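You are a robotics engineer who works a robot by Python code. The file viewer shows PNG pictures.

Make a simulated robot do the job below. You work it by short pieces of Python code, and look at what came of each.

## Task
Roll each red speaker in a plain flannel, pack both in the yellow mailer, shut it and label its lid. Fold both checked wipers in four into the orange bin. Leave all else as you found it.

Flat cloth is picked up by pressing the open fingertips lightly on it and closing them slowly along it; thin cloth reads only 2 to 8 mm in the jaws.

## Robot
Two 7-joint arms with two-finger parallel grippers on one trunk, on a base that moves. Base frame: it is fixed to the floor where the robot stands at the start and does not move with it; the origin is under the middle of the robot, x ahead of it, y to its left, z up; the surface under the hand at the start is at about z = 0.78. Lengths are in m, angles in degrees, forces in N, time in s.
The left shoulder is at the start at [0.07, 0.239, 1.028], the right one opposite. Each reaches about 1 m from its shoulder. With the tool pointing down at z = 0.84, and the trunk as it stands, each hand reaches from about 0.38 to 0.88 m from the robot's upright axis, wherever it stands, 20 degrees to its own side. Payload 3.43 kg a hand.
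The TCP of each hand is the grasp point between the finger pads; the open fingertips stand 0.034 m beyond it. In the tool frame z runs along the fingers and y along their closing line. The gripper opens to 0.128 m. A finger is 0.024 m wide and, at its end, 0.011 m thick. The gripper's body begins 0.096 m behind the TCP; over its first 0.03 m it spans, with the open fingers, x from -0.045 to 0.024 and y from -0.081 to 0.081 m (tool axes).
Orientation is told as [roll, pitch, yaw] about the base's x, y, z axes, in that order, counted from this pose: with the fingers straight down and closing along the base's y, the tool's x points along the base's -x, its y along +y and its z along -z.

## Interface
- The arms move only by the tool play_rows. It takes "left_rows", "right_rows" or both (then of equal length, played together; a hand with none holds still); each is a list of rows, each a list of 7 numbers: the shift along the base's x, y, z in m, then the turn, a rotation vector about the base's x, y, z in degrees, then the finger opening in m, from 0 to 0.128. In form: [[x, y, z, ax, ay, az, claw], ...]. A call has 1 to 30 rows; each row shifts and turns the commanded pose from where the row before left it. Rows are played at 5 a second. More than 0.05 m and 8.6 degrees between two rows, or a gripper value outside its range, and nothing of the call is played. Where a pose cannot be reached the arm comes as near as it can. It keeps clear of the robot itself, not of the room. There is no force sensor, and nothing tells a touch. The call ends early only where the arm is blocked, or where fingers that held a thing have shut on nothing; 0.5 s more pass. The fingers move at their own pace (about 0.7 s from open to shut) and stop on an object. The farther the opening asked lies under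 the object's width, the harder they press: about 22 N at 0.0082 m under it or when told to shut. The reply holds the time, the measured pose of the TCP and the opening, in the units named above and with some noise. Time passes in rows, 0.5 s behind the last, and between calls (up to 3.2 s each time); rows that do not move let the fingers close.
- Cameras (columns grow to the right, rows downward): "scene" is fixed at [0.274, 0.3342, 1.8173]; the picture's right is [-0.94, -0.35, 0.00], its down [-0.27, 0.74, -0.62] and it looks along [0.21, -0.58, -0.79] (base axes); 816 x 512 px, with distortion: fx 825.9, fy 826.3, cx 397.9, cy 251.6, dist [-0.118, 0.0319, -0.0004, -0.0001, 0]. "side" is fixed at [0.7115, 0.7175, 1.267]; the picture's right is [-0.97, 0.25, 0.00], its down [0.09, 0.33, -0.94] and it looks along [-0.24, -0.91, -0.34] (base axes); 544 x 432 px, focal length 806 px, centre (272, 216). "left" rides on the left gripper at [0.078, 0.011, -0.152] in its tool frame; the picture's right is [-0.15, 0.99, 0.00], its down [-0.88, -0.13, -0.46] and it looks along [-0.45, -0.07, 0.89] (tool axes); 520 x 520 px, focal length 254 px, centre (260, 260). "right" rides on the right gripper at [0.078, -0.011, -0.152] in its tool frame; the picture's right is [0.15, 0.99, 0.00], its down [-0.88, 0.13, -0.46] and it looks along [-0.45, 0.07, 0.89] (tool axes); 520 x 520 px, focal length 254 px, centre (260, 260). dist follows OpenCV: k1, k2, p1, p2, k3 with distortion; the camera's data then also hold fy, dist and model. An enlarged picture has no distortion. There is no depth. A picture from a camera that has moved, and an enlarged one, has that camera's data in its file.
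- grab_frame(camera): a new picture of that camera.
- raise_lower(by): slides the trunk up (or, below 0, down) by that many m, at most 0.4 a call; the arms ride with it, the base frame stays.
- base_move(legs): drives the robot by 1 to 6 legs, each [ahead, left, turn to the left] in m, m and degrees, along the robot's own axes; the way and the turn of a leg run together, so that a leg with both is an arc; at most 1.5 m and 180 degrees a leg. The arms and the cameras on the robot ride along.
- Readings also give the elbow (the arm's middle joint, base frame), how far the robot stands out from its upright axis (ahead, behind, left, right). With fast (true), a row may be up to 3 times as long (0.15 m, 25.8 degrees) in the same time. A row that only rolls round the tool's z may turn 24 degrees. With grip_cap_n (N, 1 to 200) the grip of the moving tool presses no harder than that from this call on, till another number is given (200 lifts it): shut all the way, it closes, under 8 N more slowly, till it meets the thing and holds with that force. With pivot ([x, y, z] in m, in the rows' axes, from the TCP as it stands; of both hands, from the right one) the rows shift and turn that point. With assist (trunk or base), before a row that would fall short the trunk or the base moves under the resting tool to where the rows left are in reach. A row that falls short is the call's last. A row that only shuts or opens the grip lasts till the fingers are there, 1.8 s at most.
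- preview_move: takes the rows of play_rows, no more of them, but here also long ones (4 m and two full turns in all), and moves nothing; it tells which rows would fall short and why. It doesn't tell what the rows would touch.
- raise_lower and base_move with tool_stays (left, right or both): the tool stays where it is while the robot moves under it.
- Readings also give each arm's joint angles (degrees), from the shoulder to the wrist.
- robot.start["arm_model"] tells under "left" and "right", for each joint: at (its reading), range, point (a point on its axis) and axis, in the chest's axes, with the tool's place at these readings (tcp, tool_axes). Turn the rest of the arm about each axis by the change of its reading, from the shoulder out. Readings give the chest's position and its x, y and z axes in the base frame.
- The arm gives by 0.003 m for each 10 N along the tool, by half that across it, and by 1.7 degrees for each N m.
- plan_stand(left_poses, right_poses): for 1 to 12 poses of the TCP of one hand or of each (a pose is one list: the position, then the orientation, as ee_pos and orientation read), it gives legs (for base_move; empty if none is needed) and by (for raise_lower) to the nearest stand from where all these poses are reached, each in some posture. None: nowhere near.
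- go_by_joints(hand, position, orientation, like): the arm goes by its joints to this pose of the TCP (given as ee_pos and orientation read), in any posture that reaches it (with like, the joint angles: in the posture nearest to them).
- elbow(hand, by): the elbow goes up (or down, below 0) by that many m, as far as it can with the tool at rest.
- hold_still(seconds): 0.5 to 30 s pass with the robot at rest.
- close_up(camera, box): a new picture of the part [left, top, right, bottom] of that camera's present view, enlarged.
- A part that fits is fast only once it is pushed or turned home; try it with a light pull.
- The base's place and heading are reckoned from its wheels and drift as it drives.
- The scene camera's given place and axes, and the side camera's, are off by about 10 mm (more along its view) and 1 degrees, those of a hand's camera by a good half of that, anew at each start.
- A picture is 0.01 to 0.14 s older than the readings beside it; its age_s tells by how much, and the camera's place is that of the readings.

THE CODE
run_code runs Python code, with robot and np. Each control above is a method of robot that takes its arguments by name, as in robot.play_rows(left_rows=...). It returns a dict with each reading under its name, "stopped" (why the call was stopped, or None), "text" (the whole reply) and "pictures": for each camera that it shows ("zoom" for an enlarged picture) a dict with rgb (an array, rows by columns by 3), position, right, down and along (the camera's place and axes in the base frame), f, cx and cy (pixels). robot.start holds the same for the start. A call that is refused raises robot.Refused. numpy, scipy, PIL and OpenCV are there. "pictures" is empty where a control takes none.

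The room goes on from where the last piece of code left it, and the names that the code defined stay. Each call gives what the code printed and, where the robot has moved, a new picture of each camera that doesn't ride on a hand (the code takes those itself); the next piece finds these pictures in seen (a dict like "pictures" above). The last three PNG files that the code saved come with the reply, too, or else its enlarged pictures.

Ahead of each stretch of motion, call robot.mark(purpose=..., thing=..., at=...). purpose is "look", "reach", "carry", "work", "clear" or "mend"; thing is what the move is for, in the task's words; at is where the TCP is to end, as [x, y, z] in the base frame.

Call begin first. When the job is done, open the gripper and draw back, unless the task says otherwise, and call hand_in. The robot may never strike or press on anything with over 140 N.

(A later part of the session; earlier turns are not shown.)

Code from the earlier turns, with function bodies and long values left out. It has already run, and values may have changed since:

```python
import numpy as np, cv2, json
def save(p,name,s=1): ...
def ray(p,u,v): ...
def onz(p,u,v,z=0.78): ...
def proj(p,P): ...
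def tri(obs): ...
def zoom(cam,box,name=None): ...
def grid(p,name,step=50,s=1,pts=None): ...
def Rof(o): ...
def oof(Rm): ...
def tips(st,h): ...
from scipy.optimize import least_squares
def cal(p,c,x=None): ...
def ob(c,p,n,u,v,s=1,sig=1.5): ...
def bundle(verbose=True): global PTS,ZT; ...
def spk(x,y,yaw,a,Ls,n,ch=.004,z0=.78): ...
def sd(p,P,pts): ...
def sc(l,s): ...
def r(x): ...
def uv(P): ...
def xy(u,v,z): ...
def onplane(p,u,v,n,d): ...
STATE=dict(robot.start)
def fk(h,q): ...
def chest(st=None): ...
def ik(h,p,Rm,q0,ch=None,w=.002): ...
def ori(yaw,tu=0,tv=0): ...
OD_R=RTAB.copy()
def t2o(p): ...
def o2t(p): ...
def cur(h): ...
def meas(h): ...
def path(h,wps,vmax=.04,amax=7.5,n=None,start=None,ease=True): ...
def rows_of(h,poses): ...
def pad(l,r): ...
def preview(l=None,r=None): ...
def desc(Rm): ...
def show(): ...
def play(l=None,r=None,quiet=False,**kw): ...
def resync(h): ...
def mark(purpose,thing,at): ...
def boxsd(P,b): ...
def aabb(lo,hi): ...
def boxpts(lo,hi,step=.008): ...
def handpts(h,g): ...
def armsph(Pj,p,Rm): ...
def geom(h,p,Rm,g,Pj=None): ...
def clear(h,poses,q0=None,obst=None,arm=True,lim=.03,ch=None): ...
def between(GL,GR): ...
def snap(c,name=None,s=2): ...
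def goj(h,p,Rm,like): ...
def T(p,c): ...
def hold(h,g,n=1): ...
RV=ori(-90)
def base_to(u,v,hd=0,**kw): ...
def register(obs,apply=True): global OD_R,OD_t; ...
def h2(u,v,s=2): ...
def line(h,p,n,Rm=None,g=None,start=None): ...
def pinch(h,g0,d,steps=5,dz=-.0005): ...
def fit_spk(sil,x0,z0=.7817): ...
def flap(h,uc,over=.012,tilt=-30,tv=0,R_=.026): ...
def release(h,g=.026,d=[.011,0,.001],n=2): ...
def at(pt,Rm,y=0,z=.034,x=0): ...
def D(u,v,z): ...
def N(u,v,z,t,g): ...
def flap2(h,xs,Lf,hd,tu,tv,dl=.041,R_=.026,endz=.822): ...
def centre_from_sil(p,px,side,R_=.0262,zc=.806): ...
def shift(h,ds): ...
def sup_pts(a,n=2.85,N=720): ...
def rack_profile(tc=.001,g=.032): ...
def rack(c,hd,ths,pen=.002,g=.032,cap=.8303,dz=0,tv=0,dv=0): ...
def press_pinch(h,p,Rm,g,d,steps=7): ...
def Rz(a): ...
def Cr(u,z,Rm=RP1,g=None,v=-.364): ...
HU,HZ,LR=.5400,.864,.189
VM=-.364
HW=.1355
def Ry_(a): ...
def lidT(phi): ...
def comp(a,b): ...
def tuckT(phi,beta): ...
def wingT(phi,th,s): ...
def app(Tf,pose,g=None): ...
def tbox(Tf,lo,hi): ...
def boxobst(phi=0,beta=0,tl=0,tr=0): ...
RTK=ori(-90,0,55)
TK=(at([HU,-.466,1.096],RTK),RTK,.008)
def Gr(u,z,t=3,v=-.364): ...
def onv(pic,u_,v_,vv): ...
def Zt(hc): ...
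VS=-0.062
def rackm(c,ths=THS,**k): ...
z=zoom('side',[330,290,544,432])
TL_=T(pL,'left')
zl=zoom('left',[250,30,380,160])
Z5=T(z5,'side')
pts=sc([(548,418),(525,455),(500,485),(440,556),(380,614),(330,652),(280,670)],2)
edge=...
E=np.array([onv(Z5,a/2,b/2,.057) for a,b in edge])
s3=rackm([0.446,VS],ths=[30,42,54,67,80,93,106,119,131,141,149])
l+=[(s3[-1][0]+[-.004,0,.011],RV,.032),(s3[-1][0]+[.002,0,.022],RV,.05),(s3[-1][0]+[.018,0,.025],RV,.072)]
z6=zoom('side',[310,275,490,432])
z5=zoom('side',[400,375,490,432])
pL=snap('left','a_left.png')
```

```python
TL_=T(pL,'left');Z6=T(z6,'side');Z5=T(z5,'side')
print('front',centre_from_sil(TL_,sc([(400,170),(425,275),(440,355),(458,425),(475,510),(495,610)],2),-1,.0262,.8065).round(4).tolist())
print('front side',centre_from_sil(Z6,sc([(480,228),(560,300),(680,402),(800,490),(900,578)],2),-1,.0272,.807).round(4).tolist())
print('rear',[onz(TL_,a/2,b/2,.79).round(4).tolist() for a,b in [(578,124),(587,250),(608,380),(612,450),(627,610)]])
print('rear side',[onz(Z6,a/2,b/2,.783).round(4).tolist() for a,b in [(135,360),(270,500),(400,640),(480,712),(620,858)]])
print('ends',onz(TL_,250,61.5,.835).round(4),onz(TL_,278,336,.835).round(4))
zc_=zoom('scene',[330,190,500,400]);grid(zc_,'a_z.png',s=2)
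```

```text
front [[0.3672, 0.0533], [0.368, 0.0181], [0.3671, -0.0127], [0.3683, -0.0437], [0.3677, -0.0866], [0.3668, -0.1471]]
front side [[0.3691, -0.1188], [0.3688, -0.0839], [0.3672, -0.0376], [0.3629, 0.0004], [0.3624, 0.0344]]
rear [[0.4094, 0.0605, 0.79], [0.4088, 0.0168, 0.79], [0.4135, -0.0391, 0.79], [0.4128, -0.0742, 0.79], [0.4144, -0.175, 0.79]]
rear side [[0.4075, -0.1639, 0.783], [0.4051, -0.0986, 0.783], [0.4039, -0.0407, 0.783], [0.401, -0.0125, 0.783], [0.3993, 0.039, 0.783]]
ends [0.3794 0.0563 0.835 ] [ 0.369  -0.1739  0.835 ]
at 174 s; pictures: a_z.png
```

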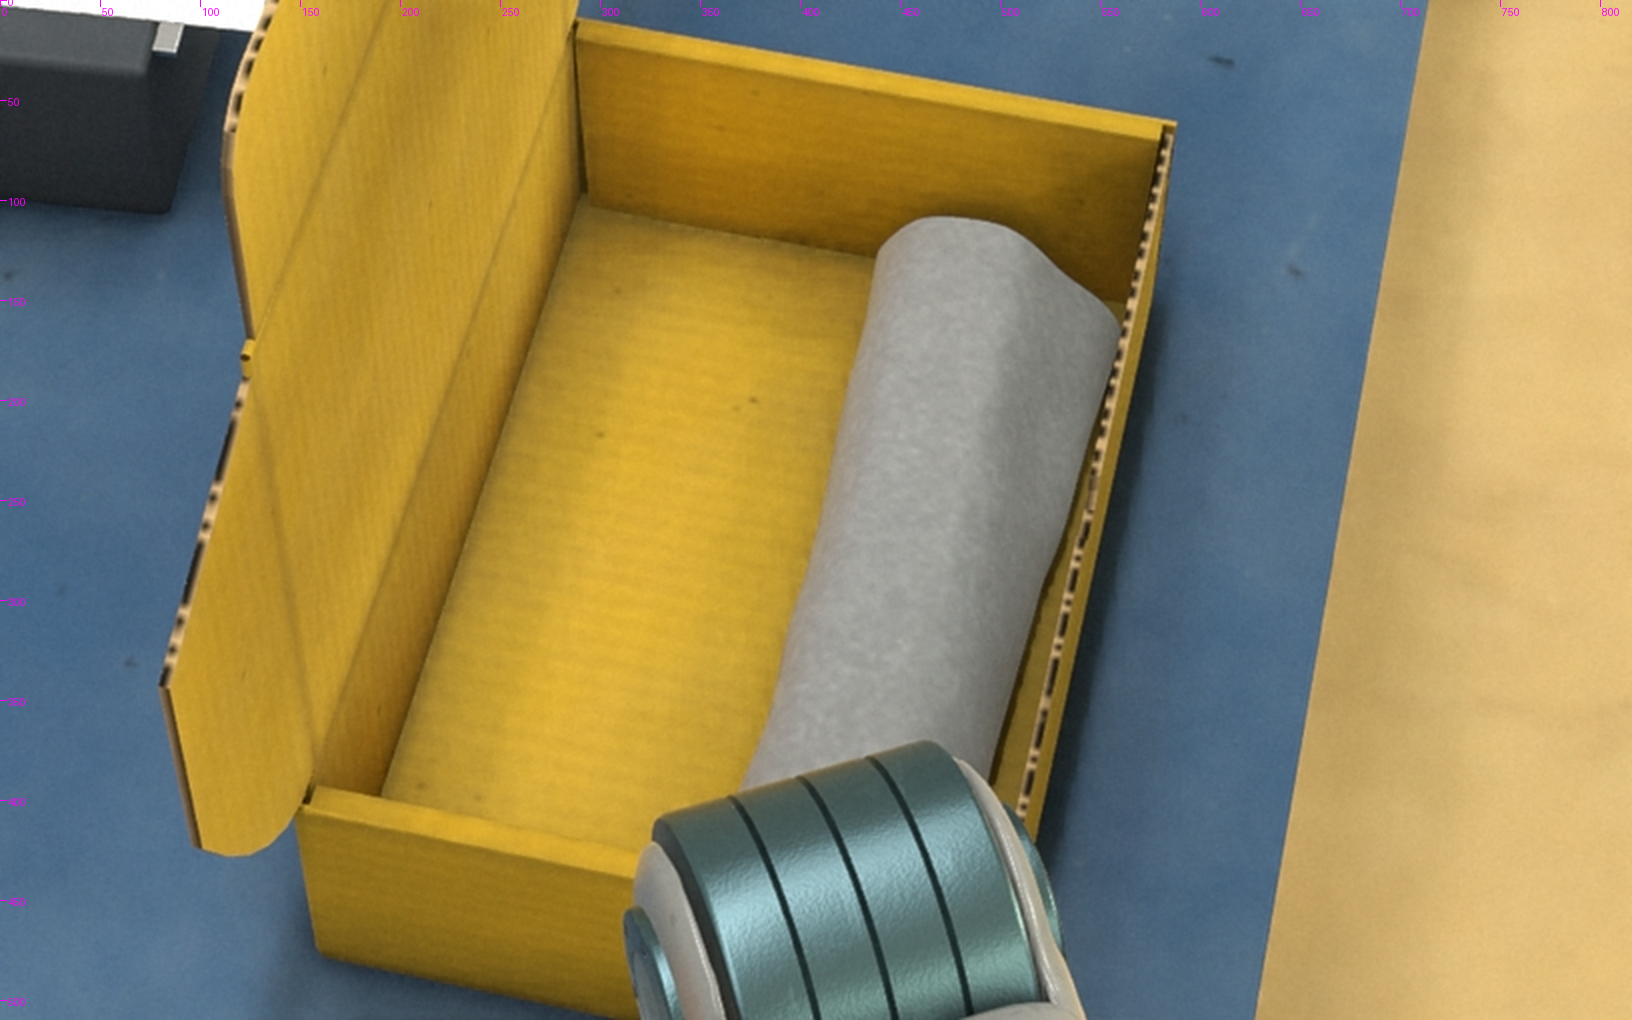

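```python
mark('mend','red speaker in the cream flannel',[0.370,-0.064,0.826])
l=path('left',[([0.373,-0.064,0.868],RV,.088),([0.374,-0.064,0.826],RV,.088)],vmax=.028)
l+=[(np.array([0.373,-0.064,0.826]),RV,.072),(np.array([0.371,-0.064,0.826]),RV,.056),(np.array([0.370,-0.064,0.826]),RV,.036)]
play(l)
g=meas('left')[2]
RP9=ori(-90,9)
if 0.047<g<0.06:
    wps=[([0.372,-0.066,0.88],RV,.036),([0.385,-0.10,0.94],RV,.036),([0.42,-0.22,0.955],ori(-90,3),.036),([0.455,-0.345,0.95],ori(-90,7),.036),([0.464,-0.369,0.925],RP9,.036)]
    l=path('left',wps,vmax=.035)
    G,q=clear('left',l)
    mark('carry','red speaker in the cream flannel',l[-1][0])
    play(l)
    z6=zoom('side',[190,150,350,290]);grid(z6,'a_z3.png',s=2)
    pL=snap('left','a_left.png')
```

```text
left [ 0.3704 -0.0649  0.8265] rpy [  0.2   0.1 -90. ] g 0.0512 err mm [ 0.4 -0.9  0.5] deg 0.2 q [82.3, 55.3, -91.4, 113.2, 82.5, -84.4, -30.7] elb [0.166 0.206 1.101]
right [ 0.5405 -0.5496  1.155 ] rpy [ -0.2  54.8 -90.2] g 0.0253 err mm [ 0.5 -0.   0.5] deg 0.2 q [95.4, 38.0, -73.0, 64.2, -46.8, 82.6, -59.1] elb [ 0.233 -0.847  1.181]
t 175.8 chest [-0.1773 -0.361   1.1377] stopped None
left n 14 {('body', 'lid'): (0.0258, 13), ('body', 'wings'): (0.027, 13), ('body', 'wings2'): (0.0258, 13)} ikerr 0.0 q [ 92.  15. -90.  90.  83. -89. -13.]
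left [ 0.4644 -0.3705  0.9255] rpy [  8.9   0.1 -89.9] g 0.0512 err mm [ 0.4 -1.5  0.5] deg 0.2 q [92.8, 15.3, -90.2, 91.3, 83.7, -88.5, -12.8] elb [ 0.315 -0.049  1.158]
right [ 0.5406 -0.5511  1.1547] rpy [ -0.1  54.9 -90.2] g 0.0253 err mm [ 0.6 -1.6  0.2] deg 0.2 q [95.5, 38.1, -73.0, 64.4, -46.8, 82.6, -59.0] elb [ 0.233 -0.848  1.181]
t 179.6 chest [-0.1765 -0.3625  1.1372] stopped None
at 180 s; pictures: scene, side, a_z3.png, a_left.png
```

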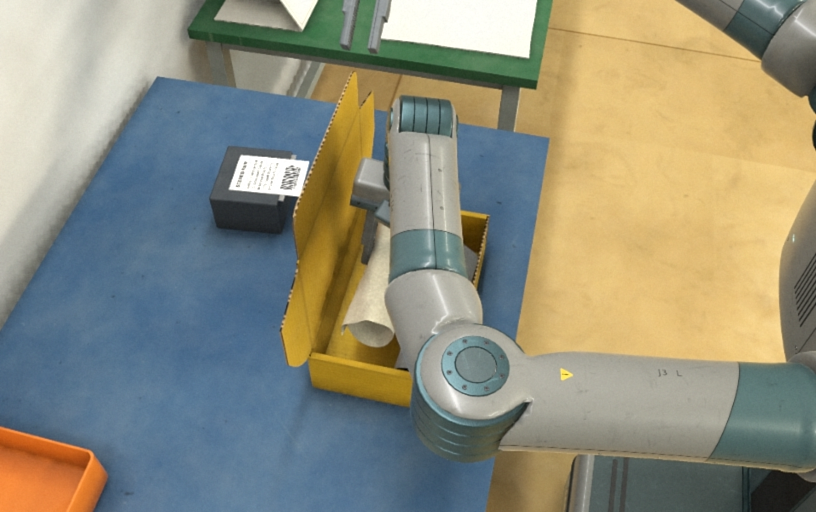

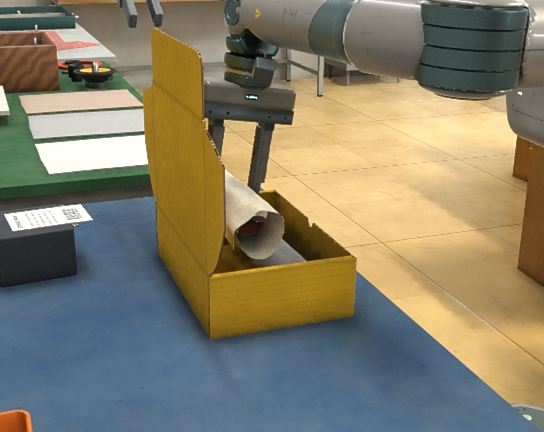

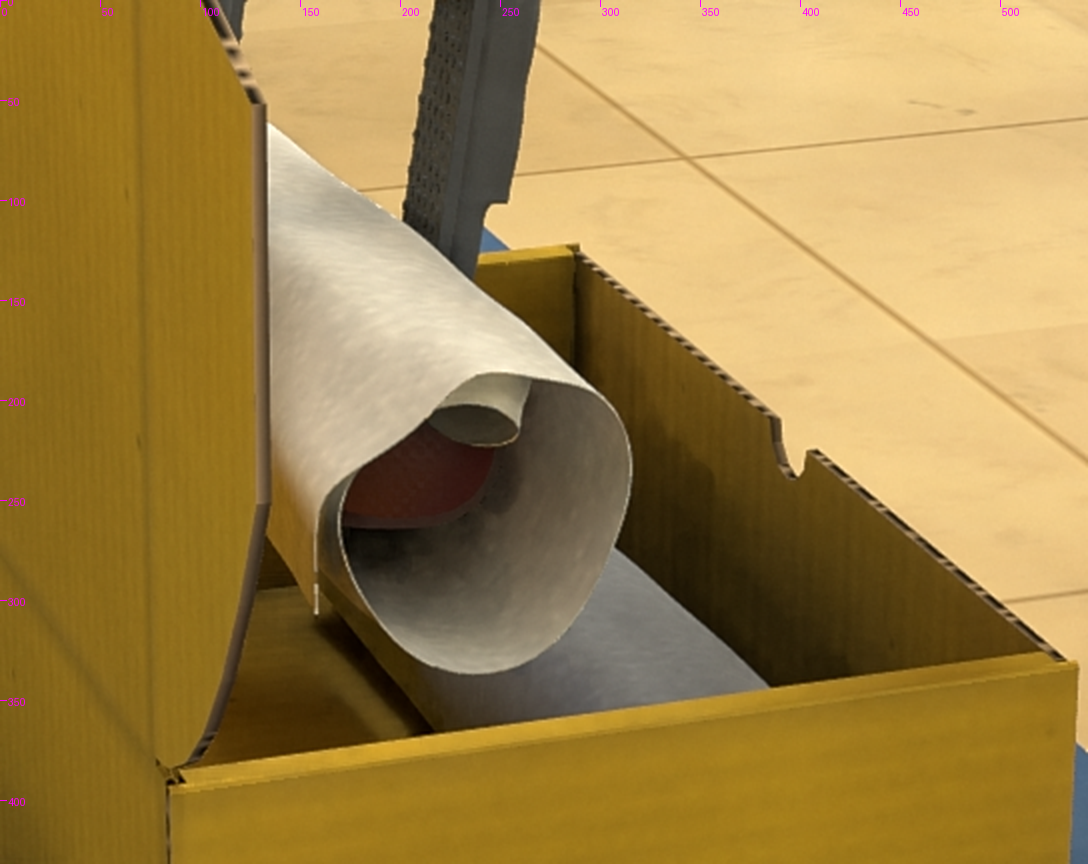

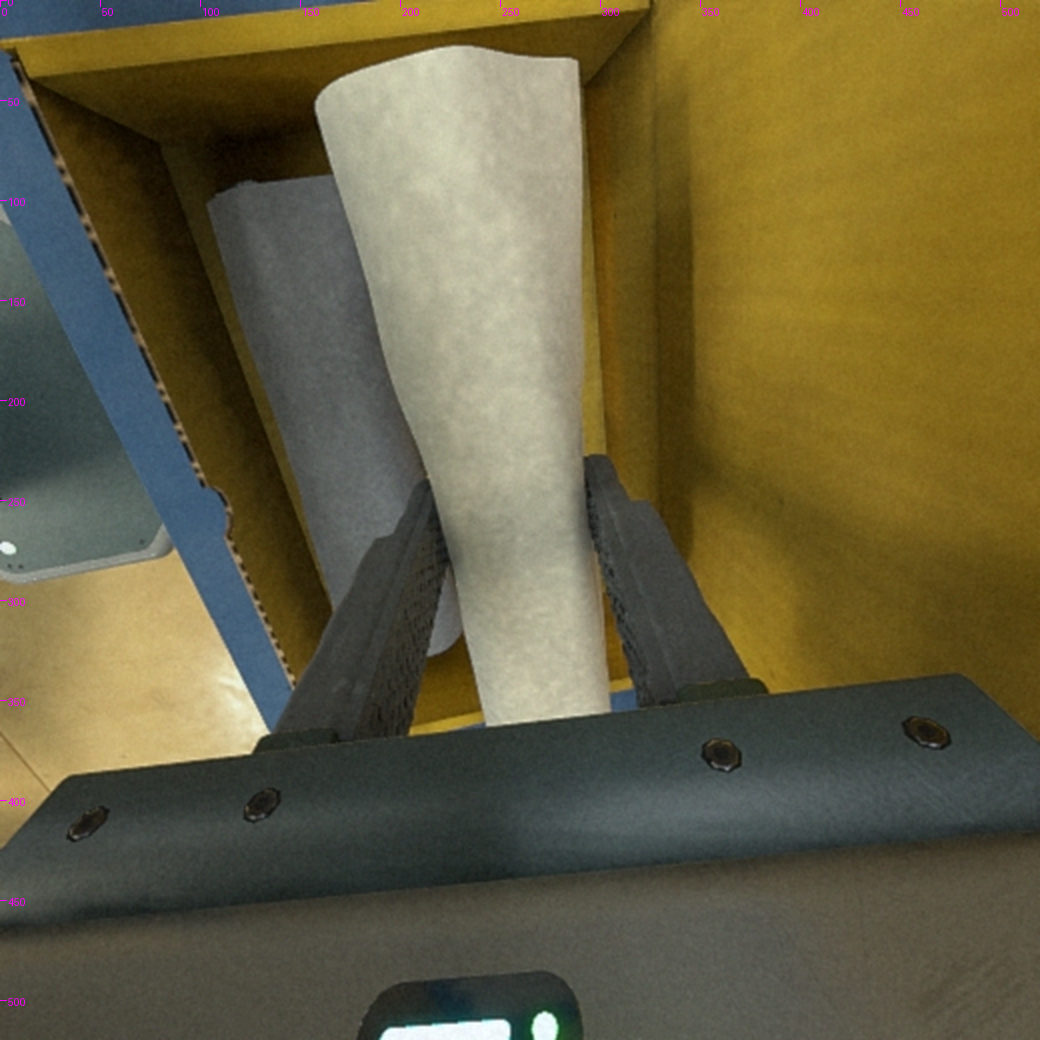

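```python
l=path('left',[([0.470,-0.368,0.875],RP9,.036),([0.474,-0.368,0.845],RP9,.036),([0.480,-0.368,0.830],RP9,.036)],vmax=.022)
G,q=clear('left',l)
mark('carry','red speaker in the cream flannel',l[-1][0])
l+=[l[-1]]
play(l,quiet=True)
l=[(np.array([0.480,-0.368,0.8295]),RP9,.064)]
l+=path('left',[([0.475,-0.368,0.865],RP9,.064),([0.466,-0.36,0.905],RP9,.064),([0.455,-0.33,0.945],ori(-90,5),.05)],start=l[-1],vmax=.03)
G,q=clear('left',l)
mark('clear','red speaker in the cream flannel',l[-1][0])
play(l)
pL=snap('left','a_left.png')
z6=zoom('side',[190,150,350,290]);grid(z6,'a_z3.png',s=2)
```

```text
left n 6 {('fing', 'table'): (0.0119, 5), ('fing', 'lid'): (0.0234, 5), ('fing', 'wings'): (0.0279, 5), ('fing', 'wings2'): (0.0279, 5), ('fing', 'floor'): (0.0084, 5), ('body', 'lid'): (0.0098, 5), ('body', 'wings'): (0.0098, 5), ('body', 'wings2'): (0.0098, 5)} ikerr 0.0 q [ 85.  14. -94.  86.  77. -82. -15.]
left n 7 {('fing', 'table'): (0.0092, 0), ('fing', 'lid'): (0.0096, 0), ('fing', 'wings'): (0.0136, 1), ('fing', 'wings2'): (0.0136, 1), ('fing', 'floor'): (0.0057, 0), ('body', 'lid'): (0.0098, 0), ('body', 'wings'): (0.0098, 0), ('body', 'wings2'): (0.0098, 0)} ikerr 0.0 q [ 94.  20. -89.  92.  89. -91. -16.]
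left [ 0.4544 -0.3306  0.9461] rpy [  5.3   0.  -89.9] g 0.0503 err mm [-0.6 -0.6  1.1] deg 0.3 q [94.0, 20.1, -88.5, 93.5, 88.6, -91.1, -15.5] elb [ 0.306 -0.014  1.166]
right [ 0.5403 -0.5508  1.1549] rpy [ -0.1  54.9 -90.2] g 0.0253 err mm [ 0.3 -1.2  0.4] deg 0.2 q [95.4, 38.0, -72.6, 64.3, -47.1, 82.8, -58.9] elb [ 0.233 -0.847  1.18 ]
t 188.2 chest [-0.1769 -0.3621  1.1364] stopped None
at 188 s; pictures: scene, side, a_left.png, a_z3.png
```

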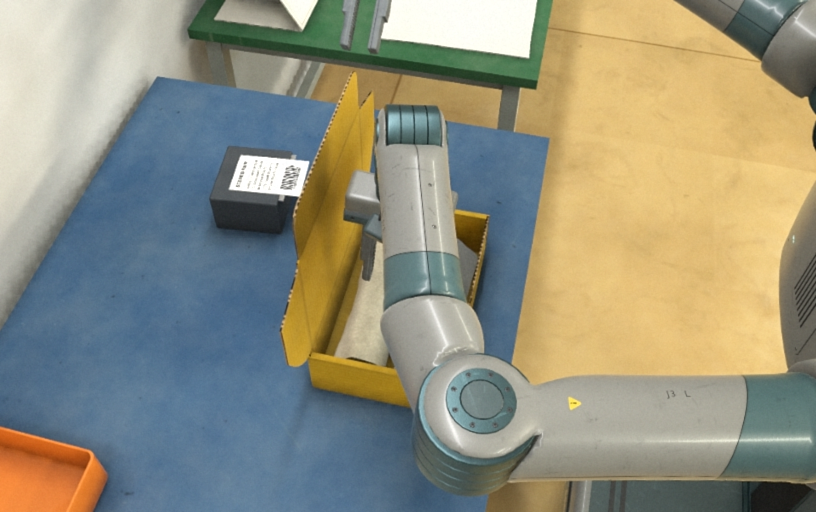

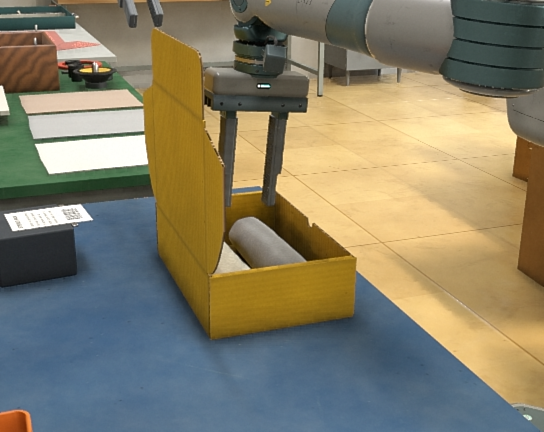

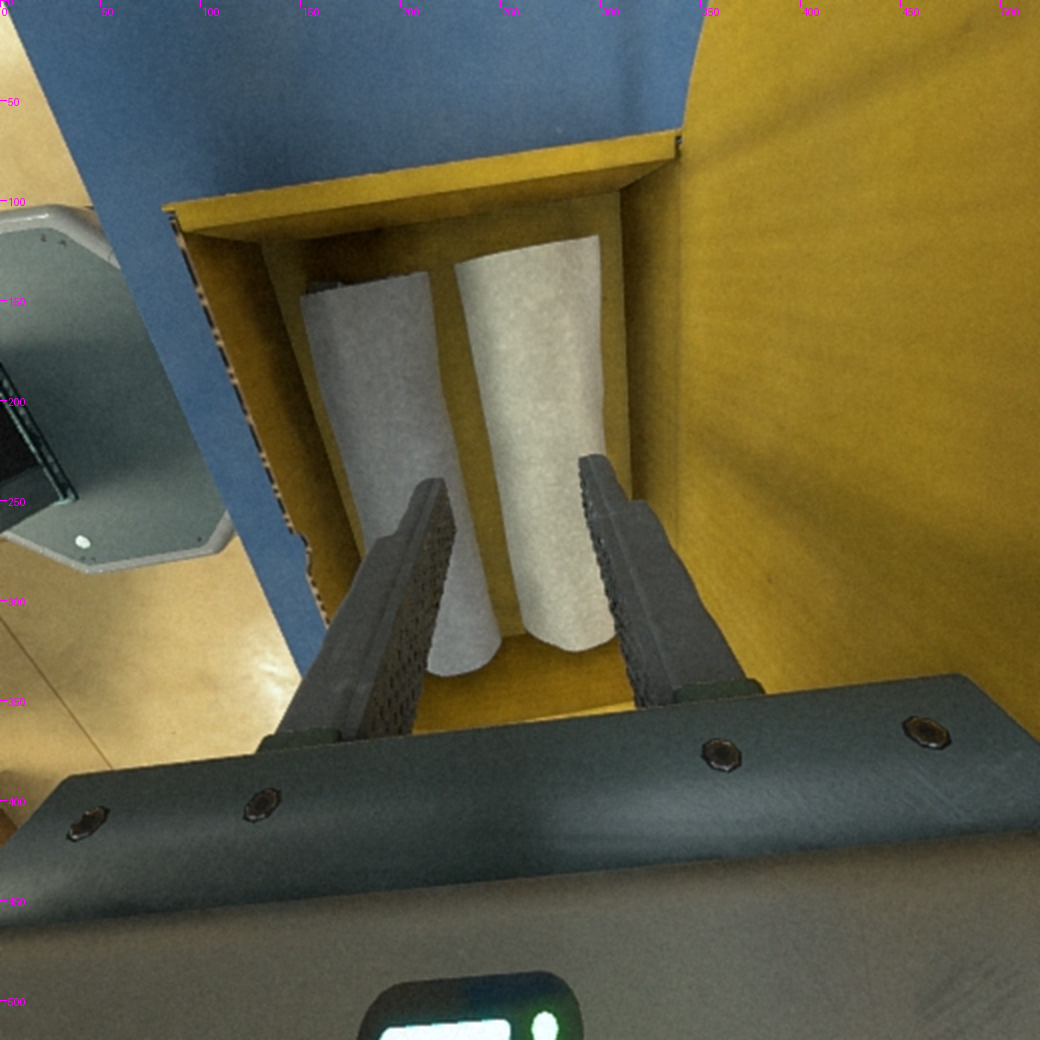

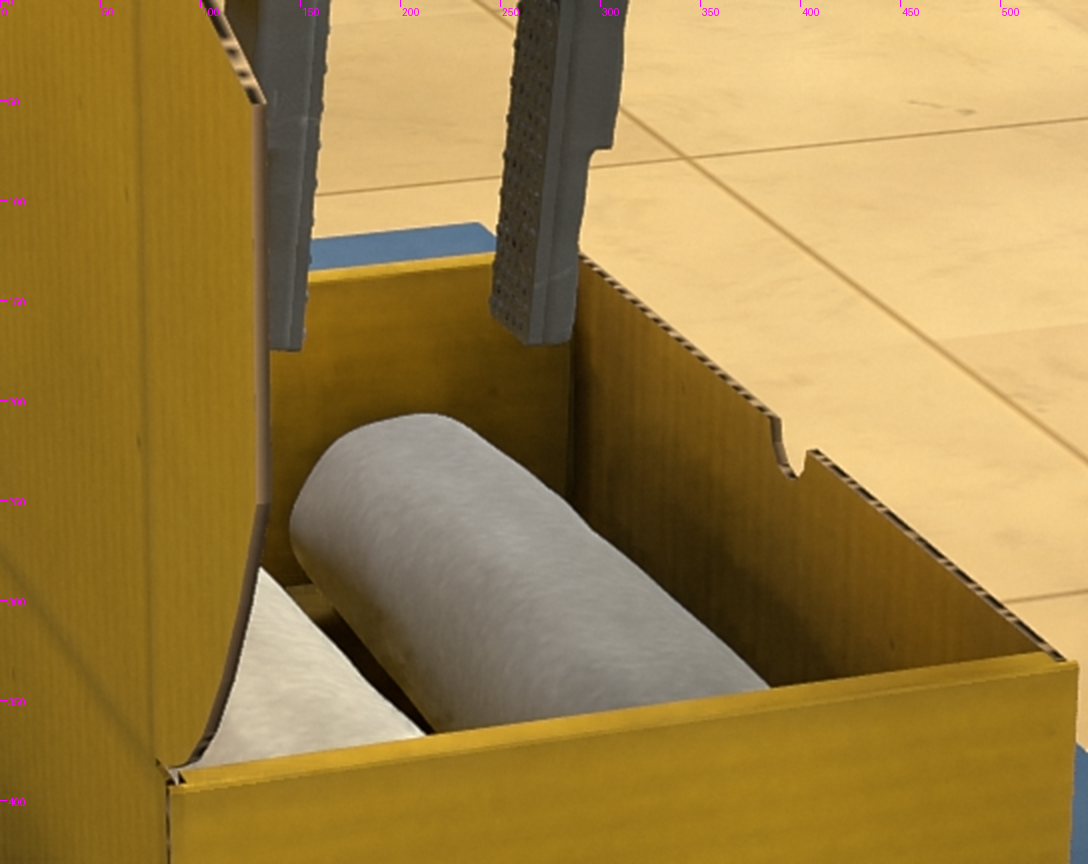

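```python
def wingpose(s,lean=40,d=.052,r=.10,g=.008,yaw=-90):
    Rm=ori(yaw,0,-s*lean);return (at([HU,VM+s*(HW+d),HZ+r],Rm),Rm,g)
def back(pose,dist,g=None): return (pose[0]-pose[1][:,2]*dist,pose[1],pose[2] if g is None else g)
def seqclear(h,items,q0=None,lim=.02):
    "items: (pose,(phi,beta,tl,tr))"
    q=np.array(q0 if q0 is not None else STATE[h+'_joint angles'],float);GG=[]
    for (p,Rm,g),st in items:
        q,e,Pj=ik(h,t2o(p),OD_R@Rm,q,None);G=geom(h,p,Rm,g,Pj);GG.append(G);o=boxobst(*st);bad={}
        for k,S in G.items():
            for n,b in o.items():
                d=(boxsd(S[:,:3],b)-S[:,3]).min()
                if d<lim: bad[k+'-'+n]=round(float(d),3)
        print(h,st,'p',p.round(3),'e',round(e,1),'q',q.round(0),bad)
    return GG,q
WL=wingpose(1);WR=wingpose(-1)
itL=[(back(WL,.06,.024),(0,0,0,0))]+[(app(wingT(0,t,1),WL),(0,100,t,t)) for t in (0,25,50,75,97,115)]+[(app(wingT(f,97,1),WL),(f,100,97,97)) for f in (10,20,30,42)]
GL,ql=seqclear('left',itL)
itR=[(app(tuckT(0,b),TK),(0,b,0,0)) for b in (0,20,40,60,80,100,120,135)]
GR,qr=seqclear('right',itR)
itR2=[(back(WR,.06,.024),(0,100,0,0))]+[(app(wingT(0,t,-1),WR),(0,100,t,t)) for t in (0,25,50,75,97,115)]+[(app(wingT(f,97,-1),WR),(f,100,97,97)) for f in (10,20,30,42)]
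GR2,qr2=seqclear('right',itR2)
between(GL,GR2)
print({h:[(j['range']) for j in robot.start['arm_model'][h]['joints']] if 'joints' in robot.start['arm_model'][h] else robot.start['arm_model'][h] for h in ('left','right')})
```

```text
left (0, 0, 0, 0) p [ 0.54  -0.116  1.036] e 0.0 q [ 84.  43. -65.  69. 114. -89. -60.] {'fing-wingL': 0.011}
left (0, 100, 0, 0) p [ 0.54  -0.155  0.99 ] e 0.0 q [ 81.  41. -66.  73. 112. -84. -58.] {'fing-wingL': 0.002}
left (0, 100, 25, 25) p [ 0.509 -0.162  0.99 ] e 0.0 q [ 78.  50. -66.  97.  97. -68. -21.] {'fing-wingL': 0.002}
left (0, 100, 50, 50) p [ 0.483 -0.181  0.99 ] e 0.0 q [ 76.  51. -64. 114.  72. -69.  23.] {'fing-wingL': 0.002}
left (0, 100, 75, 75) p [ 0.469 -0.209  0.99 ] e 0.0 q [ 76.  42. -66. 123.  54. -88.  59.] {'fing-tuck': 0.016, 'fing-wingL': 0.002}
left (0, 100, 97, 97) p [ 0.467 -0.238  0.99 ] e 0.0 q [  78.   31.  -69.  120.   46. -107.   82.] {'fing-tuck': 0.011, 'fing-wingL': 0.002}
left (0, 100, 115, 115) p [ 0.473 -0.26   0.99 ] e 0.0 q [  84.   23.  -77.  112.   49. -115.  102.] {'fing-tuck': 0.001, 'fing-wingL': 0.002}
left (10, 100, 97, 97) p [ 0.446 -0.238  0.975] e 0.0 q [  82.   33.  -82.  129.   37. -104.   94.] {'fing-tuck': 0.011, 'fing-wingL': 0.002}
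left (20, 100, 97, 97) p [ 0.428 -0.238  0.957] e 0.0 q [  79.   33.  -89.  135.   20. -107.   99.] {'fing-tuck': 0.011, 'fing-wingL': 0.002}
left (30, 100, 97, 97) p [ 0.413 -0.238  0.937] e 0.0 q [  75.   33.  -97.  138.    2. -110.  102.] {'fing-tuck': 0.011, 'fing-wingL': 0.002}
left (42, 100, 97, 97) p [ 0.401 -0.238  0.909] e 0.0 q [  70.   31. -108.  135.  -20. -113.  105.] {'fing-tuck': 0.011, 'fing-wingL': 0.002}
right (0, 0, 0, 0) p [ 0.54  -0.494  1.116] e 0.0 q [ 92.  35. -74.  69. -49.  75. -57.] {'fing-tuck': 0.002}
right (0, 20, 0, 0) p [ 0.519 -0.494  1.112] e 0.0 q [ 89.  44. -71.  87. -59.  60. -62.] {'fing-tuck': 0.002}
right (0, 40, 0, 0) p [ 0.5   -0.494  1.101] e 0.0 q [ 84.  50. -70. 102. -70.  44. -68.] {'fing-tuck': 0.002}
right (0, 60, 0, 0) p [ 0.486 -0.494  1.084] e 0.0 q [ 77.  54. -70. 111. -84.  28. -74.] {'fing-tuck': 0.002}
right (0, 80, 0, 0) p [ 0.478 -0.494  1.064] e 0.0 q [ 68.  56. -69. 115. -99.  13. -82.] {'fing-tuck': 0.002}
right (0, 100, 0, 0) p [ 0.478 -0.494  1.042] e 0.0 q [  65.   56.  -76.  113. -113.   -7.  -90.] {'fing-tuck': 0.002}
right (0, 120, 0, 0) p [ 0.486 -0.494  1.022] e 0.0 q [  62.   52.  -79.  105. -127.  -25.  -97.] {'fing-lid': 0.02, 'fing-tuck': 0.002}
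right (0, 135, 0, 0) p [ 0.496 -0.494  1.009] e 0.0 q [  60.   48.  -81.   95. -136.  -39. -102.] {'fing-lid': 0.011, 'fing-tuck': 0.002, 'fing-wingR': 0.02}
right (0, 100, 0, 0) p [ 0.54  -0.612  1.036] e 0.0 q [ 92.  41. -80.  66. -57.  84. -65.] {'fing-wingR': 0.011}
right (0, 100, 0, 0) p [ 0.54  -0.573  0.99 ] e 0.0 q [ 88.  40. -81.  70. -59.  78. -63.] {'fing-wingR': 0.002}
right (0, 100, 25, 25) p [ 0.509 -0.566  0.99 ] e 0.0 q [ 89.  50. -83.  95. -74.  59. -25.] {'fing-wingR': 0.002}
right (0, 100, 50, 50) p [ 0.483 -0.547  0.99 ] e 0.0 q [  88.   51.  -82.  113. -104.   59.   24.] {'fing-wingR': 0.002}
right (0, 100, 75, 75) p [ 0.469 -0.519  0.99 ] e 0.0 q [  88.   43.  -81.  121. -123.   78.   64.] {'fing-tuck': 0.016, 'fing-wingR': 0.002}
right (0, 100, 97, 97) p [ 0.467 -0.49   0.99 ] e 0.0 q [  89.   32.  -83.  119. -128.   97.   89.] {'fing-tuck': 0.011, 'fing-wingR': 0.002}
right (0, 100, 115, 115) p [ 0.473 -0.468  0.99 ] e 0.0 q [  89.   22.  -83.  111. -127.  110.  104.] {'fing-tuck': 0.001, 'fing-wingR': 0.002}
right (10, 100, 97, 97) p [ 0.446 -0.49   0.975] e 0.0 q [  87.   32.  -88.  128. -141.   99.   97.] {'fing-tuck': 0.011, 'fing-wingR': 0.002}
right (20, 100, 97, 97) p [ 0.428 -0.49   0.957] e 0.0 q [  83.   32.  -94.  134. -158.  103.  103.] {'fing-tuck': 0.011, 'fing-wingR': 0.002}
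right (30, 100, 97, 97) p [ 0.413 -0.49   0.937] e 0.0 q [ 103.   20. -130.  137. -164.  103.  136.] {'fing-tuck': 0.011, 'fing-wingR': 0.002}
right (42, 100, 97, 97) p [ 0.401 -0.49   0.909] e 1.0 q [ 104.    4. -147.  134. -164.  115.  160.] {'fing-tuck': 0.011, 'fing-wingR': 0.002}
hand to hand (-0.0238, 6, 'arm', 'arm')
{'left': {'at': [108.1, 5.08, -90.33, 71.79, 106.71, -96.64, 67.71], 'range': [[-66.0, 170.0], [-23.0, 147.0], [-147.0, 147.0], [2.0, 144.0], [-164.0, 164.0], [-115.0, 115.0], [-172.0, 172.0]], 'point': [[0.0667, 0.1654, 0.0002], [0.0667, 0.2416, 0.0001], [0.1882, 0.2531, 0.0402], [0.4746, 0.2473, 0.1347], [0.5437, 0.1613, 0.1571], [0.63, -0.0489, 0.1847], [0.6303, -0.049, 0.1297]], 'axis': [[0.0, -1.0, 0.0021], [-0.3137, 0.002, 0.9495], [-0.9458, -0.0892, -0.3123], [0.3132, 0.0038, -0.9497], [-0.3772, 0.9182, -0.1208], [-0.9248, -0.3804, -0.0037], [-0.0054, 0.0033, 1.0]], 'slides': [False, False, False, False, False, False, False], 'tcp': [0.6313, -0.0496, -0.0513], 'tool_axes': [[-1.0, -0.0012, -0.0054], [-0.0012, 1.0, -0.0033], [0.0054, -0.0033, -1.0]]}, 'right': {'at': [19.83, 108.97, 1.04, 124.98, -62.94, 96.53, -146.61], 'range': [[-66.0, 170.0], [-23.0, 147.0], [-147.0, 147.0], [2.0, 144.0], [-164.0, 164.0], [-115.0, 115.0], [-172.0, 172.0]], 'point': [[0.0667, -0.1611, 0.0009], [0.0667, -0.2373, 0.0011], [0.0524, -0.3587, 0.0406], [0.0495, -0.6419, 0.1445], [0.1532, -0.6081, 0.172], [0.3429, -0.4829, 0.1989], [0.3433, -0.4831, 0.1439]], 'axis': [[0.0, -1.0, 0.0021], [-0.9396, -0.0007, -0.3422], [-0.1113, -0.945, 0.3075], [-0.3406, 0.3269, 0.8816], [0.8288, 0.5472, 0.1173], [-0.5504, 0.8349, -0.0062], [0.0064, -0.0032, -1.0]], 'slides': [False, False, False, False, False, False, False], 'tcp': [0.3444, -0.4836, -0.0371], 'tool_axes': [[-1.0, 0.0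, -0.0064], [0.0, 1.0, -0.0032], [0.0064, -0.0032, -1.0]]}}
at 188 s; pictures: none, as the robot has not moved
```

```python
pR_=snap('right','a_right.png')
TR_=T(pR_,'right')
P_=[[HU,VM-HW,HZ+LR],[HU,VM-HW+.02,HZ+LR+.08],[HU,VM,HZ+LR+.08],[HU,VM+HW-.02,HZ+LR+.08],[HU,VM-HW-.074,HZ+.159],[.346,-.513,.864],[.346,-.2145,.864]]
print([ (np.array(proj(TR_,p)).ravel()*2).round(0).tolist() for p in P_])
```

```text
[[505.0, 523.0], [525.0, 404.0], [542.0, 243.0], [553.0, 133.0], [487.0, 666.0], [261.0, 608.0], [345.0, 355.0]]
at 188 s; pictures: a_right.png
```

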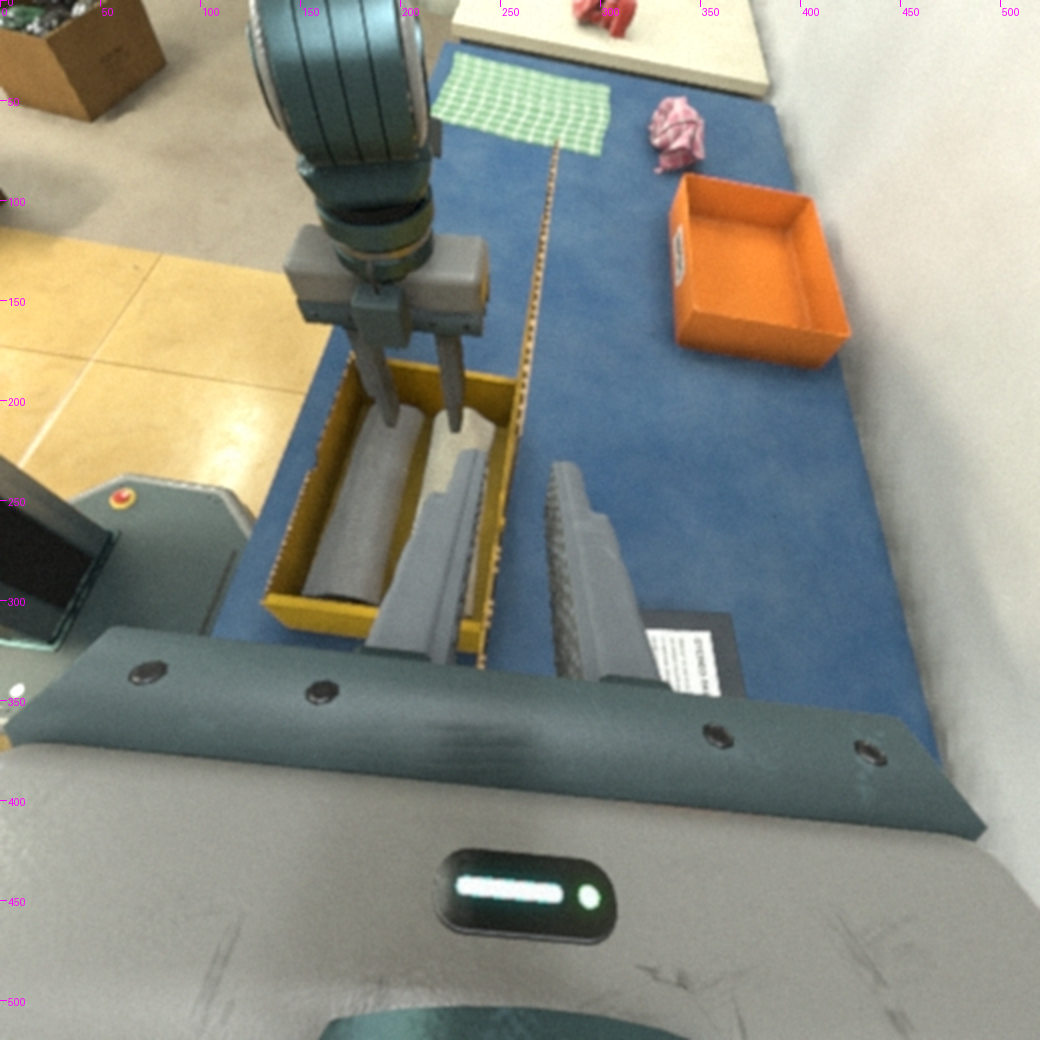

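```python
preWL=back(WL,.07,.026)
l=path('left',[([0.45,-0.25,0.985],ori(-90,2,-12),.04),([0.462,-0.15,1.025],ori(-90,0,-28),.03),([0.50,-0.108,1.043],ori(-90,0,-37),.026),preWL],vmax=.035)
r=path('right',[(TK[0],RTK,.025)],n=5)+[(TK[0],RTK,.014),(TK[0],RTK,.008)]
r+=[app(tuckT(0,b),TK) for b in (0,3,9,16,24,32,40,45)]
print(len(l),len(r))
GL,_=clear('left',l,obst=boxobst());GR,_=clear('right',r[:7],obst=boxobst());between(GL,GR)
rr=r+[app(tuckT(0,b),TK) for b in range(52,125,7)]
preview(l,rr)
mark('work','yellow mailer',r[-1][0])
play(l,r)
z6=zoom('side',[130,10,380,345]);grid(z6,'a_z3.png',s=2)
```

```text
10 15
left n 10 {('fing', 'wingL'): (0.0123, 8), ('body', 'lid'): (0.029, 0), ('body', 'tuck'): (0.0279, 2)} ikerr 0.0 q [ 87.  43. -69.  68. 116. -89. -61.]
right n 7 {('fing', 'tuck'): (0.0024, 6)} ikerr 0.0 q [ 92.  35. -74.  69. -49.  75. -57.]
hand to hand (0.1635, 0, 'body', 'fing')
every row is in reach
left [ 0.5398 -0.1092  1.0444] rpy [  0.2 -39.8 -90.2] g 0.0251 err mm [-0.2  0.5  0.7] deg 0.3 q [87.2, 43.6, -68.5, 68.6, 116.3, -88.7, -60.8] elb [0.228 0.144 1.133]
right [ 0.4945 -0.4934  1.1017] rpy [ 60.5  35.6 -44.1] g 0.0104 err mm [-1.3  0.4  4.5] deg 0.5 q [83.6, 51.6, -71.0, 104.8, -72.4, 39.9, -69.7] elb [ 0.168 -0.923  1.115]
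t 192.3 chest [-0.1784 -0.3607  1.1362] stopped None
at 192 s; pictures: scene, side, a_z3.png
```

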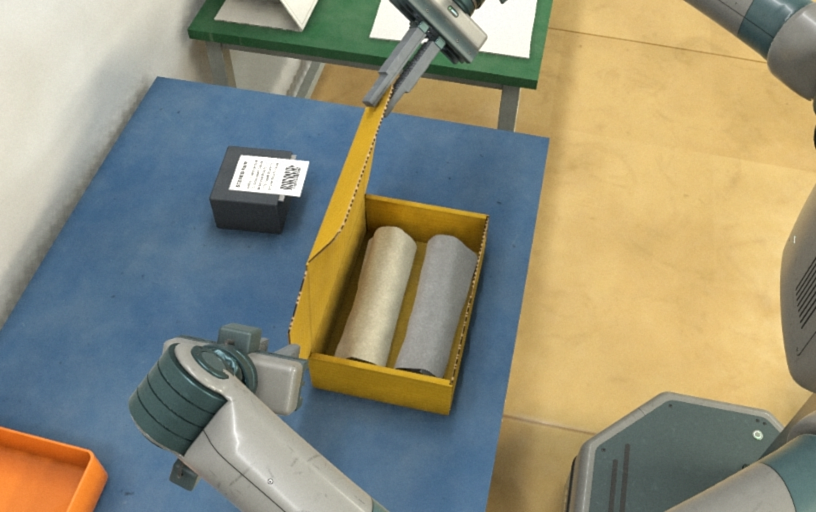

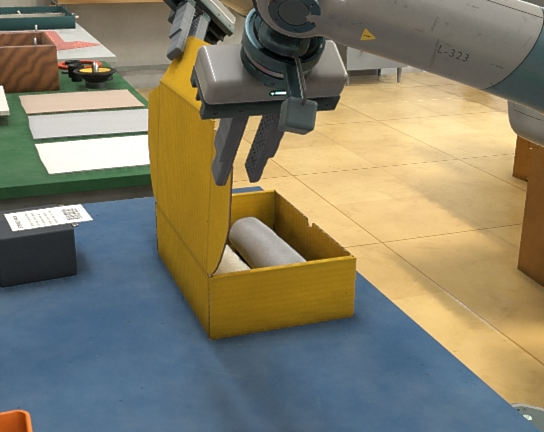

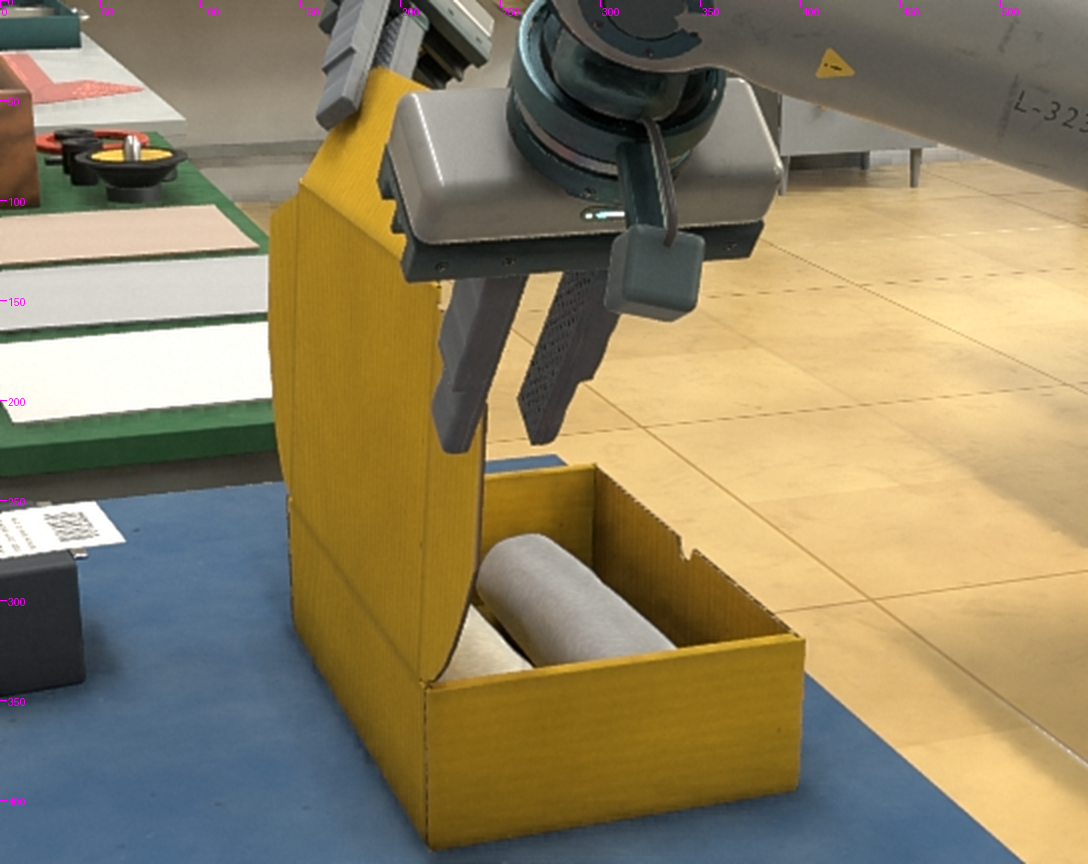

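```python
x=robot.grab_frame(camera='right');print(x['text'][:900])
pR_=snap('right','a_right.png')
zc_=zoom('scene',[270,40,470,380]);grid(zc_,'a_z.png',s=2)
```

```text
taken
at 192 s; pictures: a_right.png, a_z.png
```

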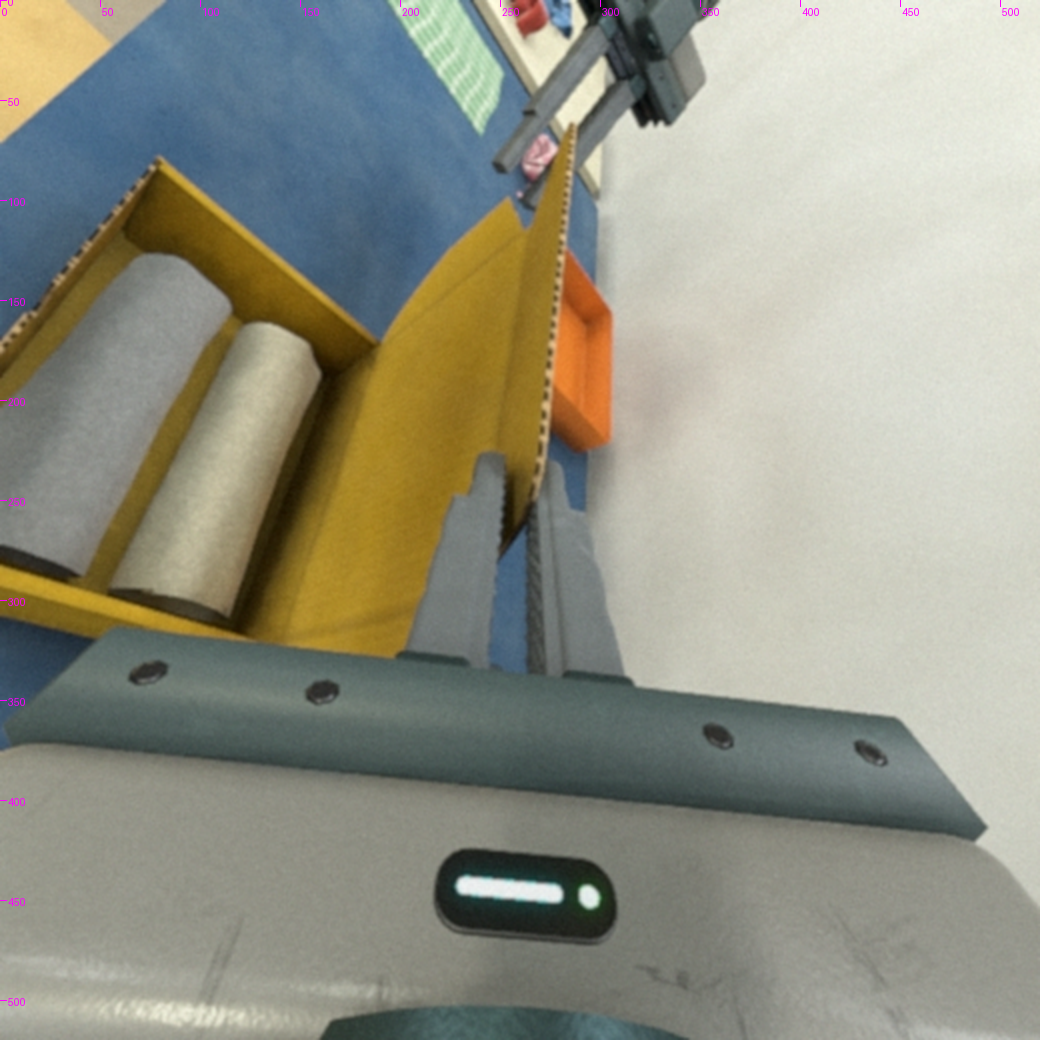

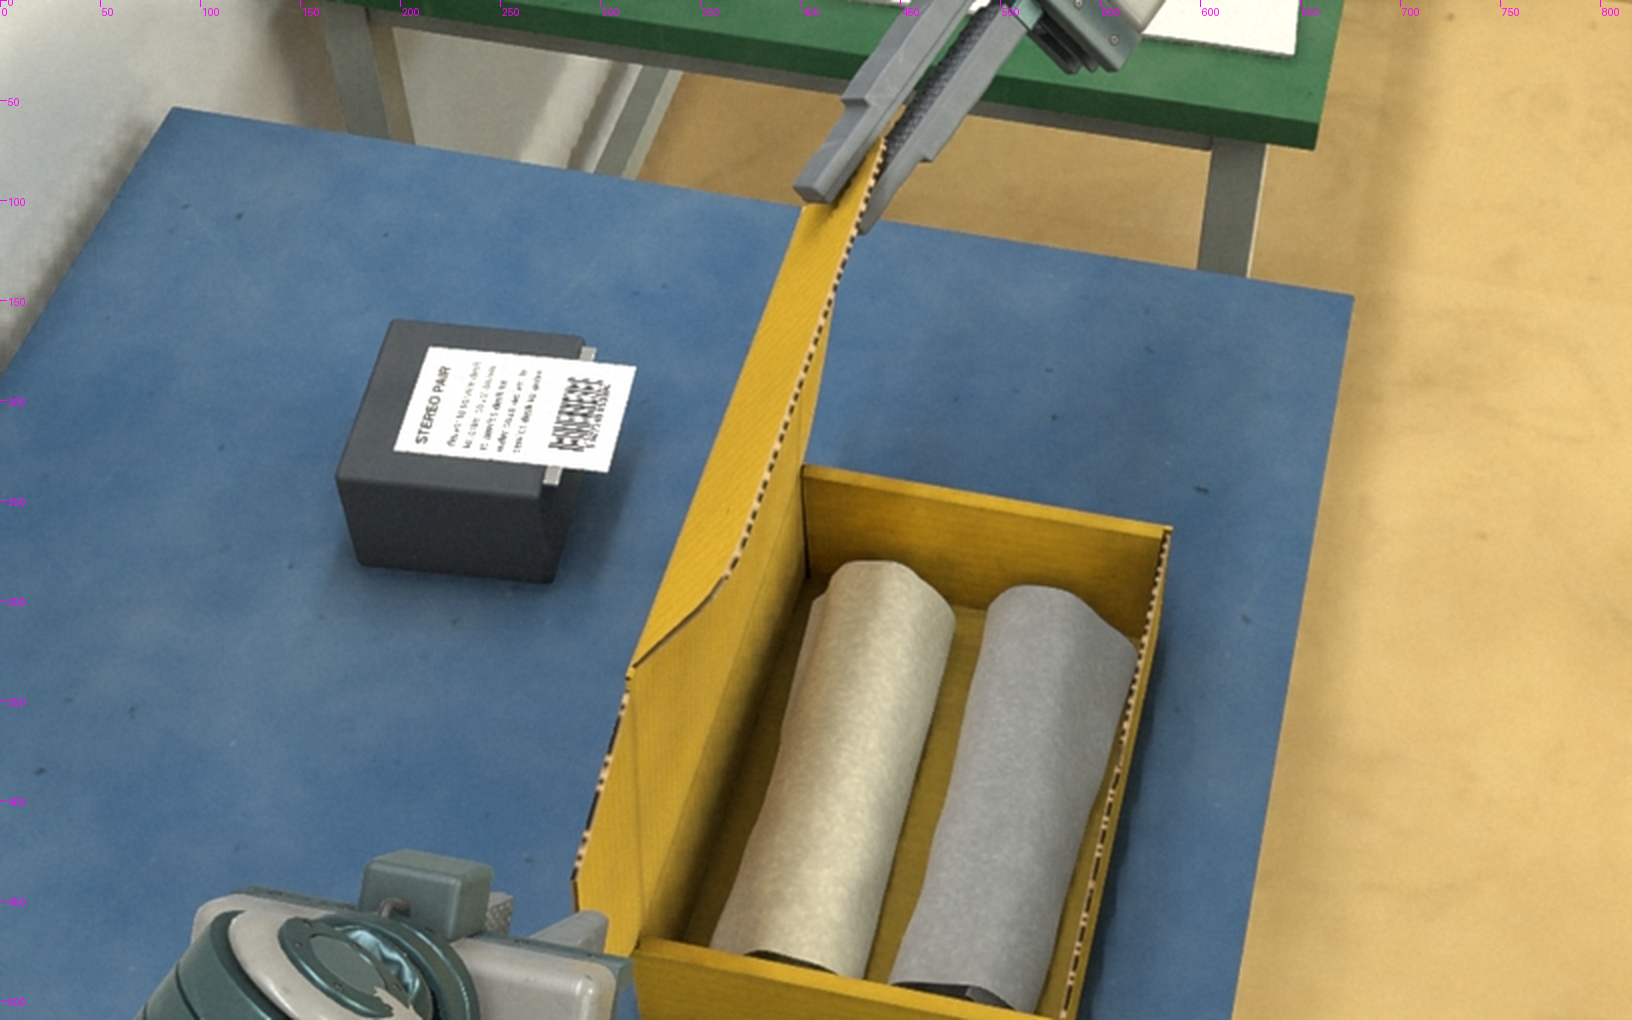

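```python
r=[app(tuckT(0,b),TK) for b in (49,56,64,72,80,88,96,104,112,119,124,126)]
mark('work','yellow mailer',r[-1][0])
play(None,r)
pR_=snap('right','a_right.png')
zc_=zoom('scene',[270,40,470,380]);grid(zc_,'a_z.png',s=2)
z6=zoom('side',[130,10,380,345]);grid(z6,'a_z3.png',s=2)
```

```text
STOPPED t: 195.6
left_ee_pos: [0.5393, -0.0547, 1.0445]
left_orientation: [0.2, -39.8, -83.2]
left_grip_width: 0.0251
left_joint angles: [87.2, 43.6, -68.4, 68.7, 116.3, -88.6, -60.7]
left_elbow: [0.198, 0.16, 1.133]
right_ee_pos: [0.5243, -0.4431, 1.0408]
right_orientation: [99.6, -12.8, -28.7]
right_grip_width: 0.0085
right_joint angles: [66.0, 55.8, -79.1, 112.0, -114.8, -13.1, -93.9]
right_elbow: [0.228, -0.931, 1.034]
right joints allow a turn about the tool's z of: [270.0, -120.0]
trunk travel left (down, up): [-0.617, 0.323]
robot x, y, heading: [-0.1482, -0.3888, 6.1]
stands out: [0.78, 0.3, 0.59, 0.65]
chest position: [-0.1427, -0.3914, 1.1368]
chest axes: [[0.9945, 0.1048, -0.004], [-0.1048, 0.9945, 0.0001], [0.004, 0.0003, 1.0]]
stopped in row 9 (right hand): the held thing left the tool; the commanded pose is now the measured one
left [ 0.5403 -0.1108  1.0445] rpy [  0.2 -39.8 -90.2] g 0.0251 err mm [ 0.3 -1.1  0.8] deg 0.3 q [87.2, 43.6, -68.4, 68.7, 116.3, -88.6, -60.7] elb [0.228 0.144 1.133]
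right [ 0.4778 -0.4944  1.0408] rpy [ 99.6 -12.8 -35.7] g 0.0085 err mm [-11.6  -0.5  24.5] deg 20.1 q [66.0, 55.8, -79.1, 112.0, -114.8, -13.1, -93.9] elb [ 0.124 -0.942  1.034]
t 195.6 chest [-0.1778 -0.3613  1.1368] stopped stopped in row 9 (right hand): the held thing left the tool; the commanded pose is now the measured one
at 196 s; pictures: scene, side, a_right.png, a_z.png, a_z3.png
```

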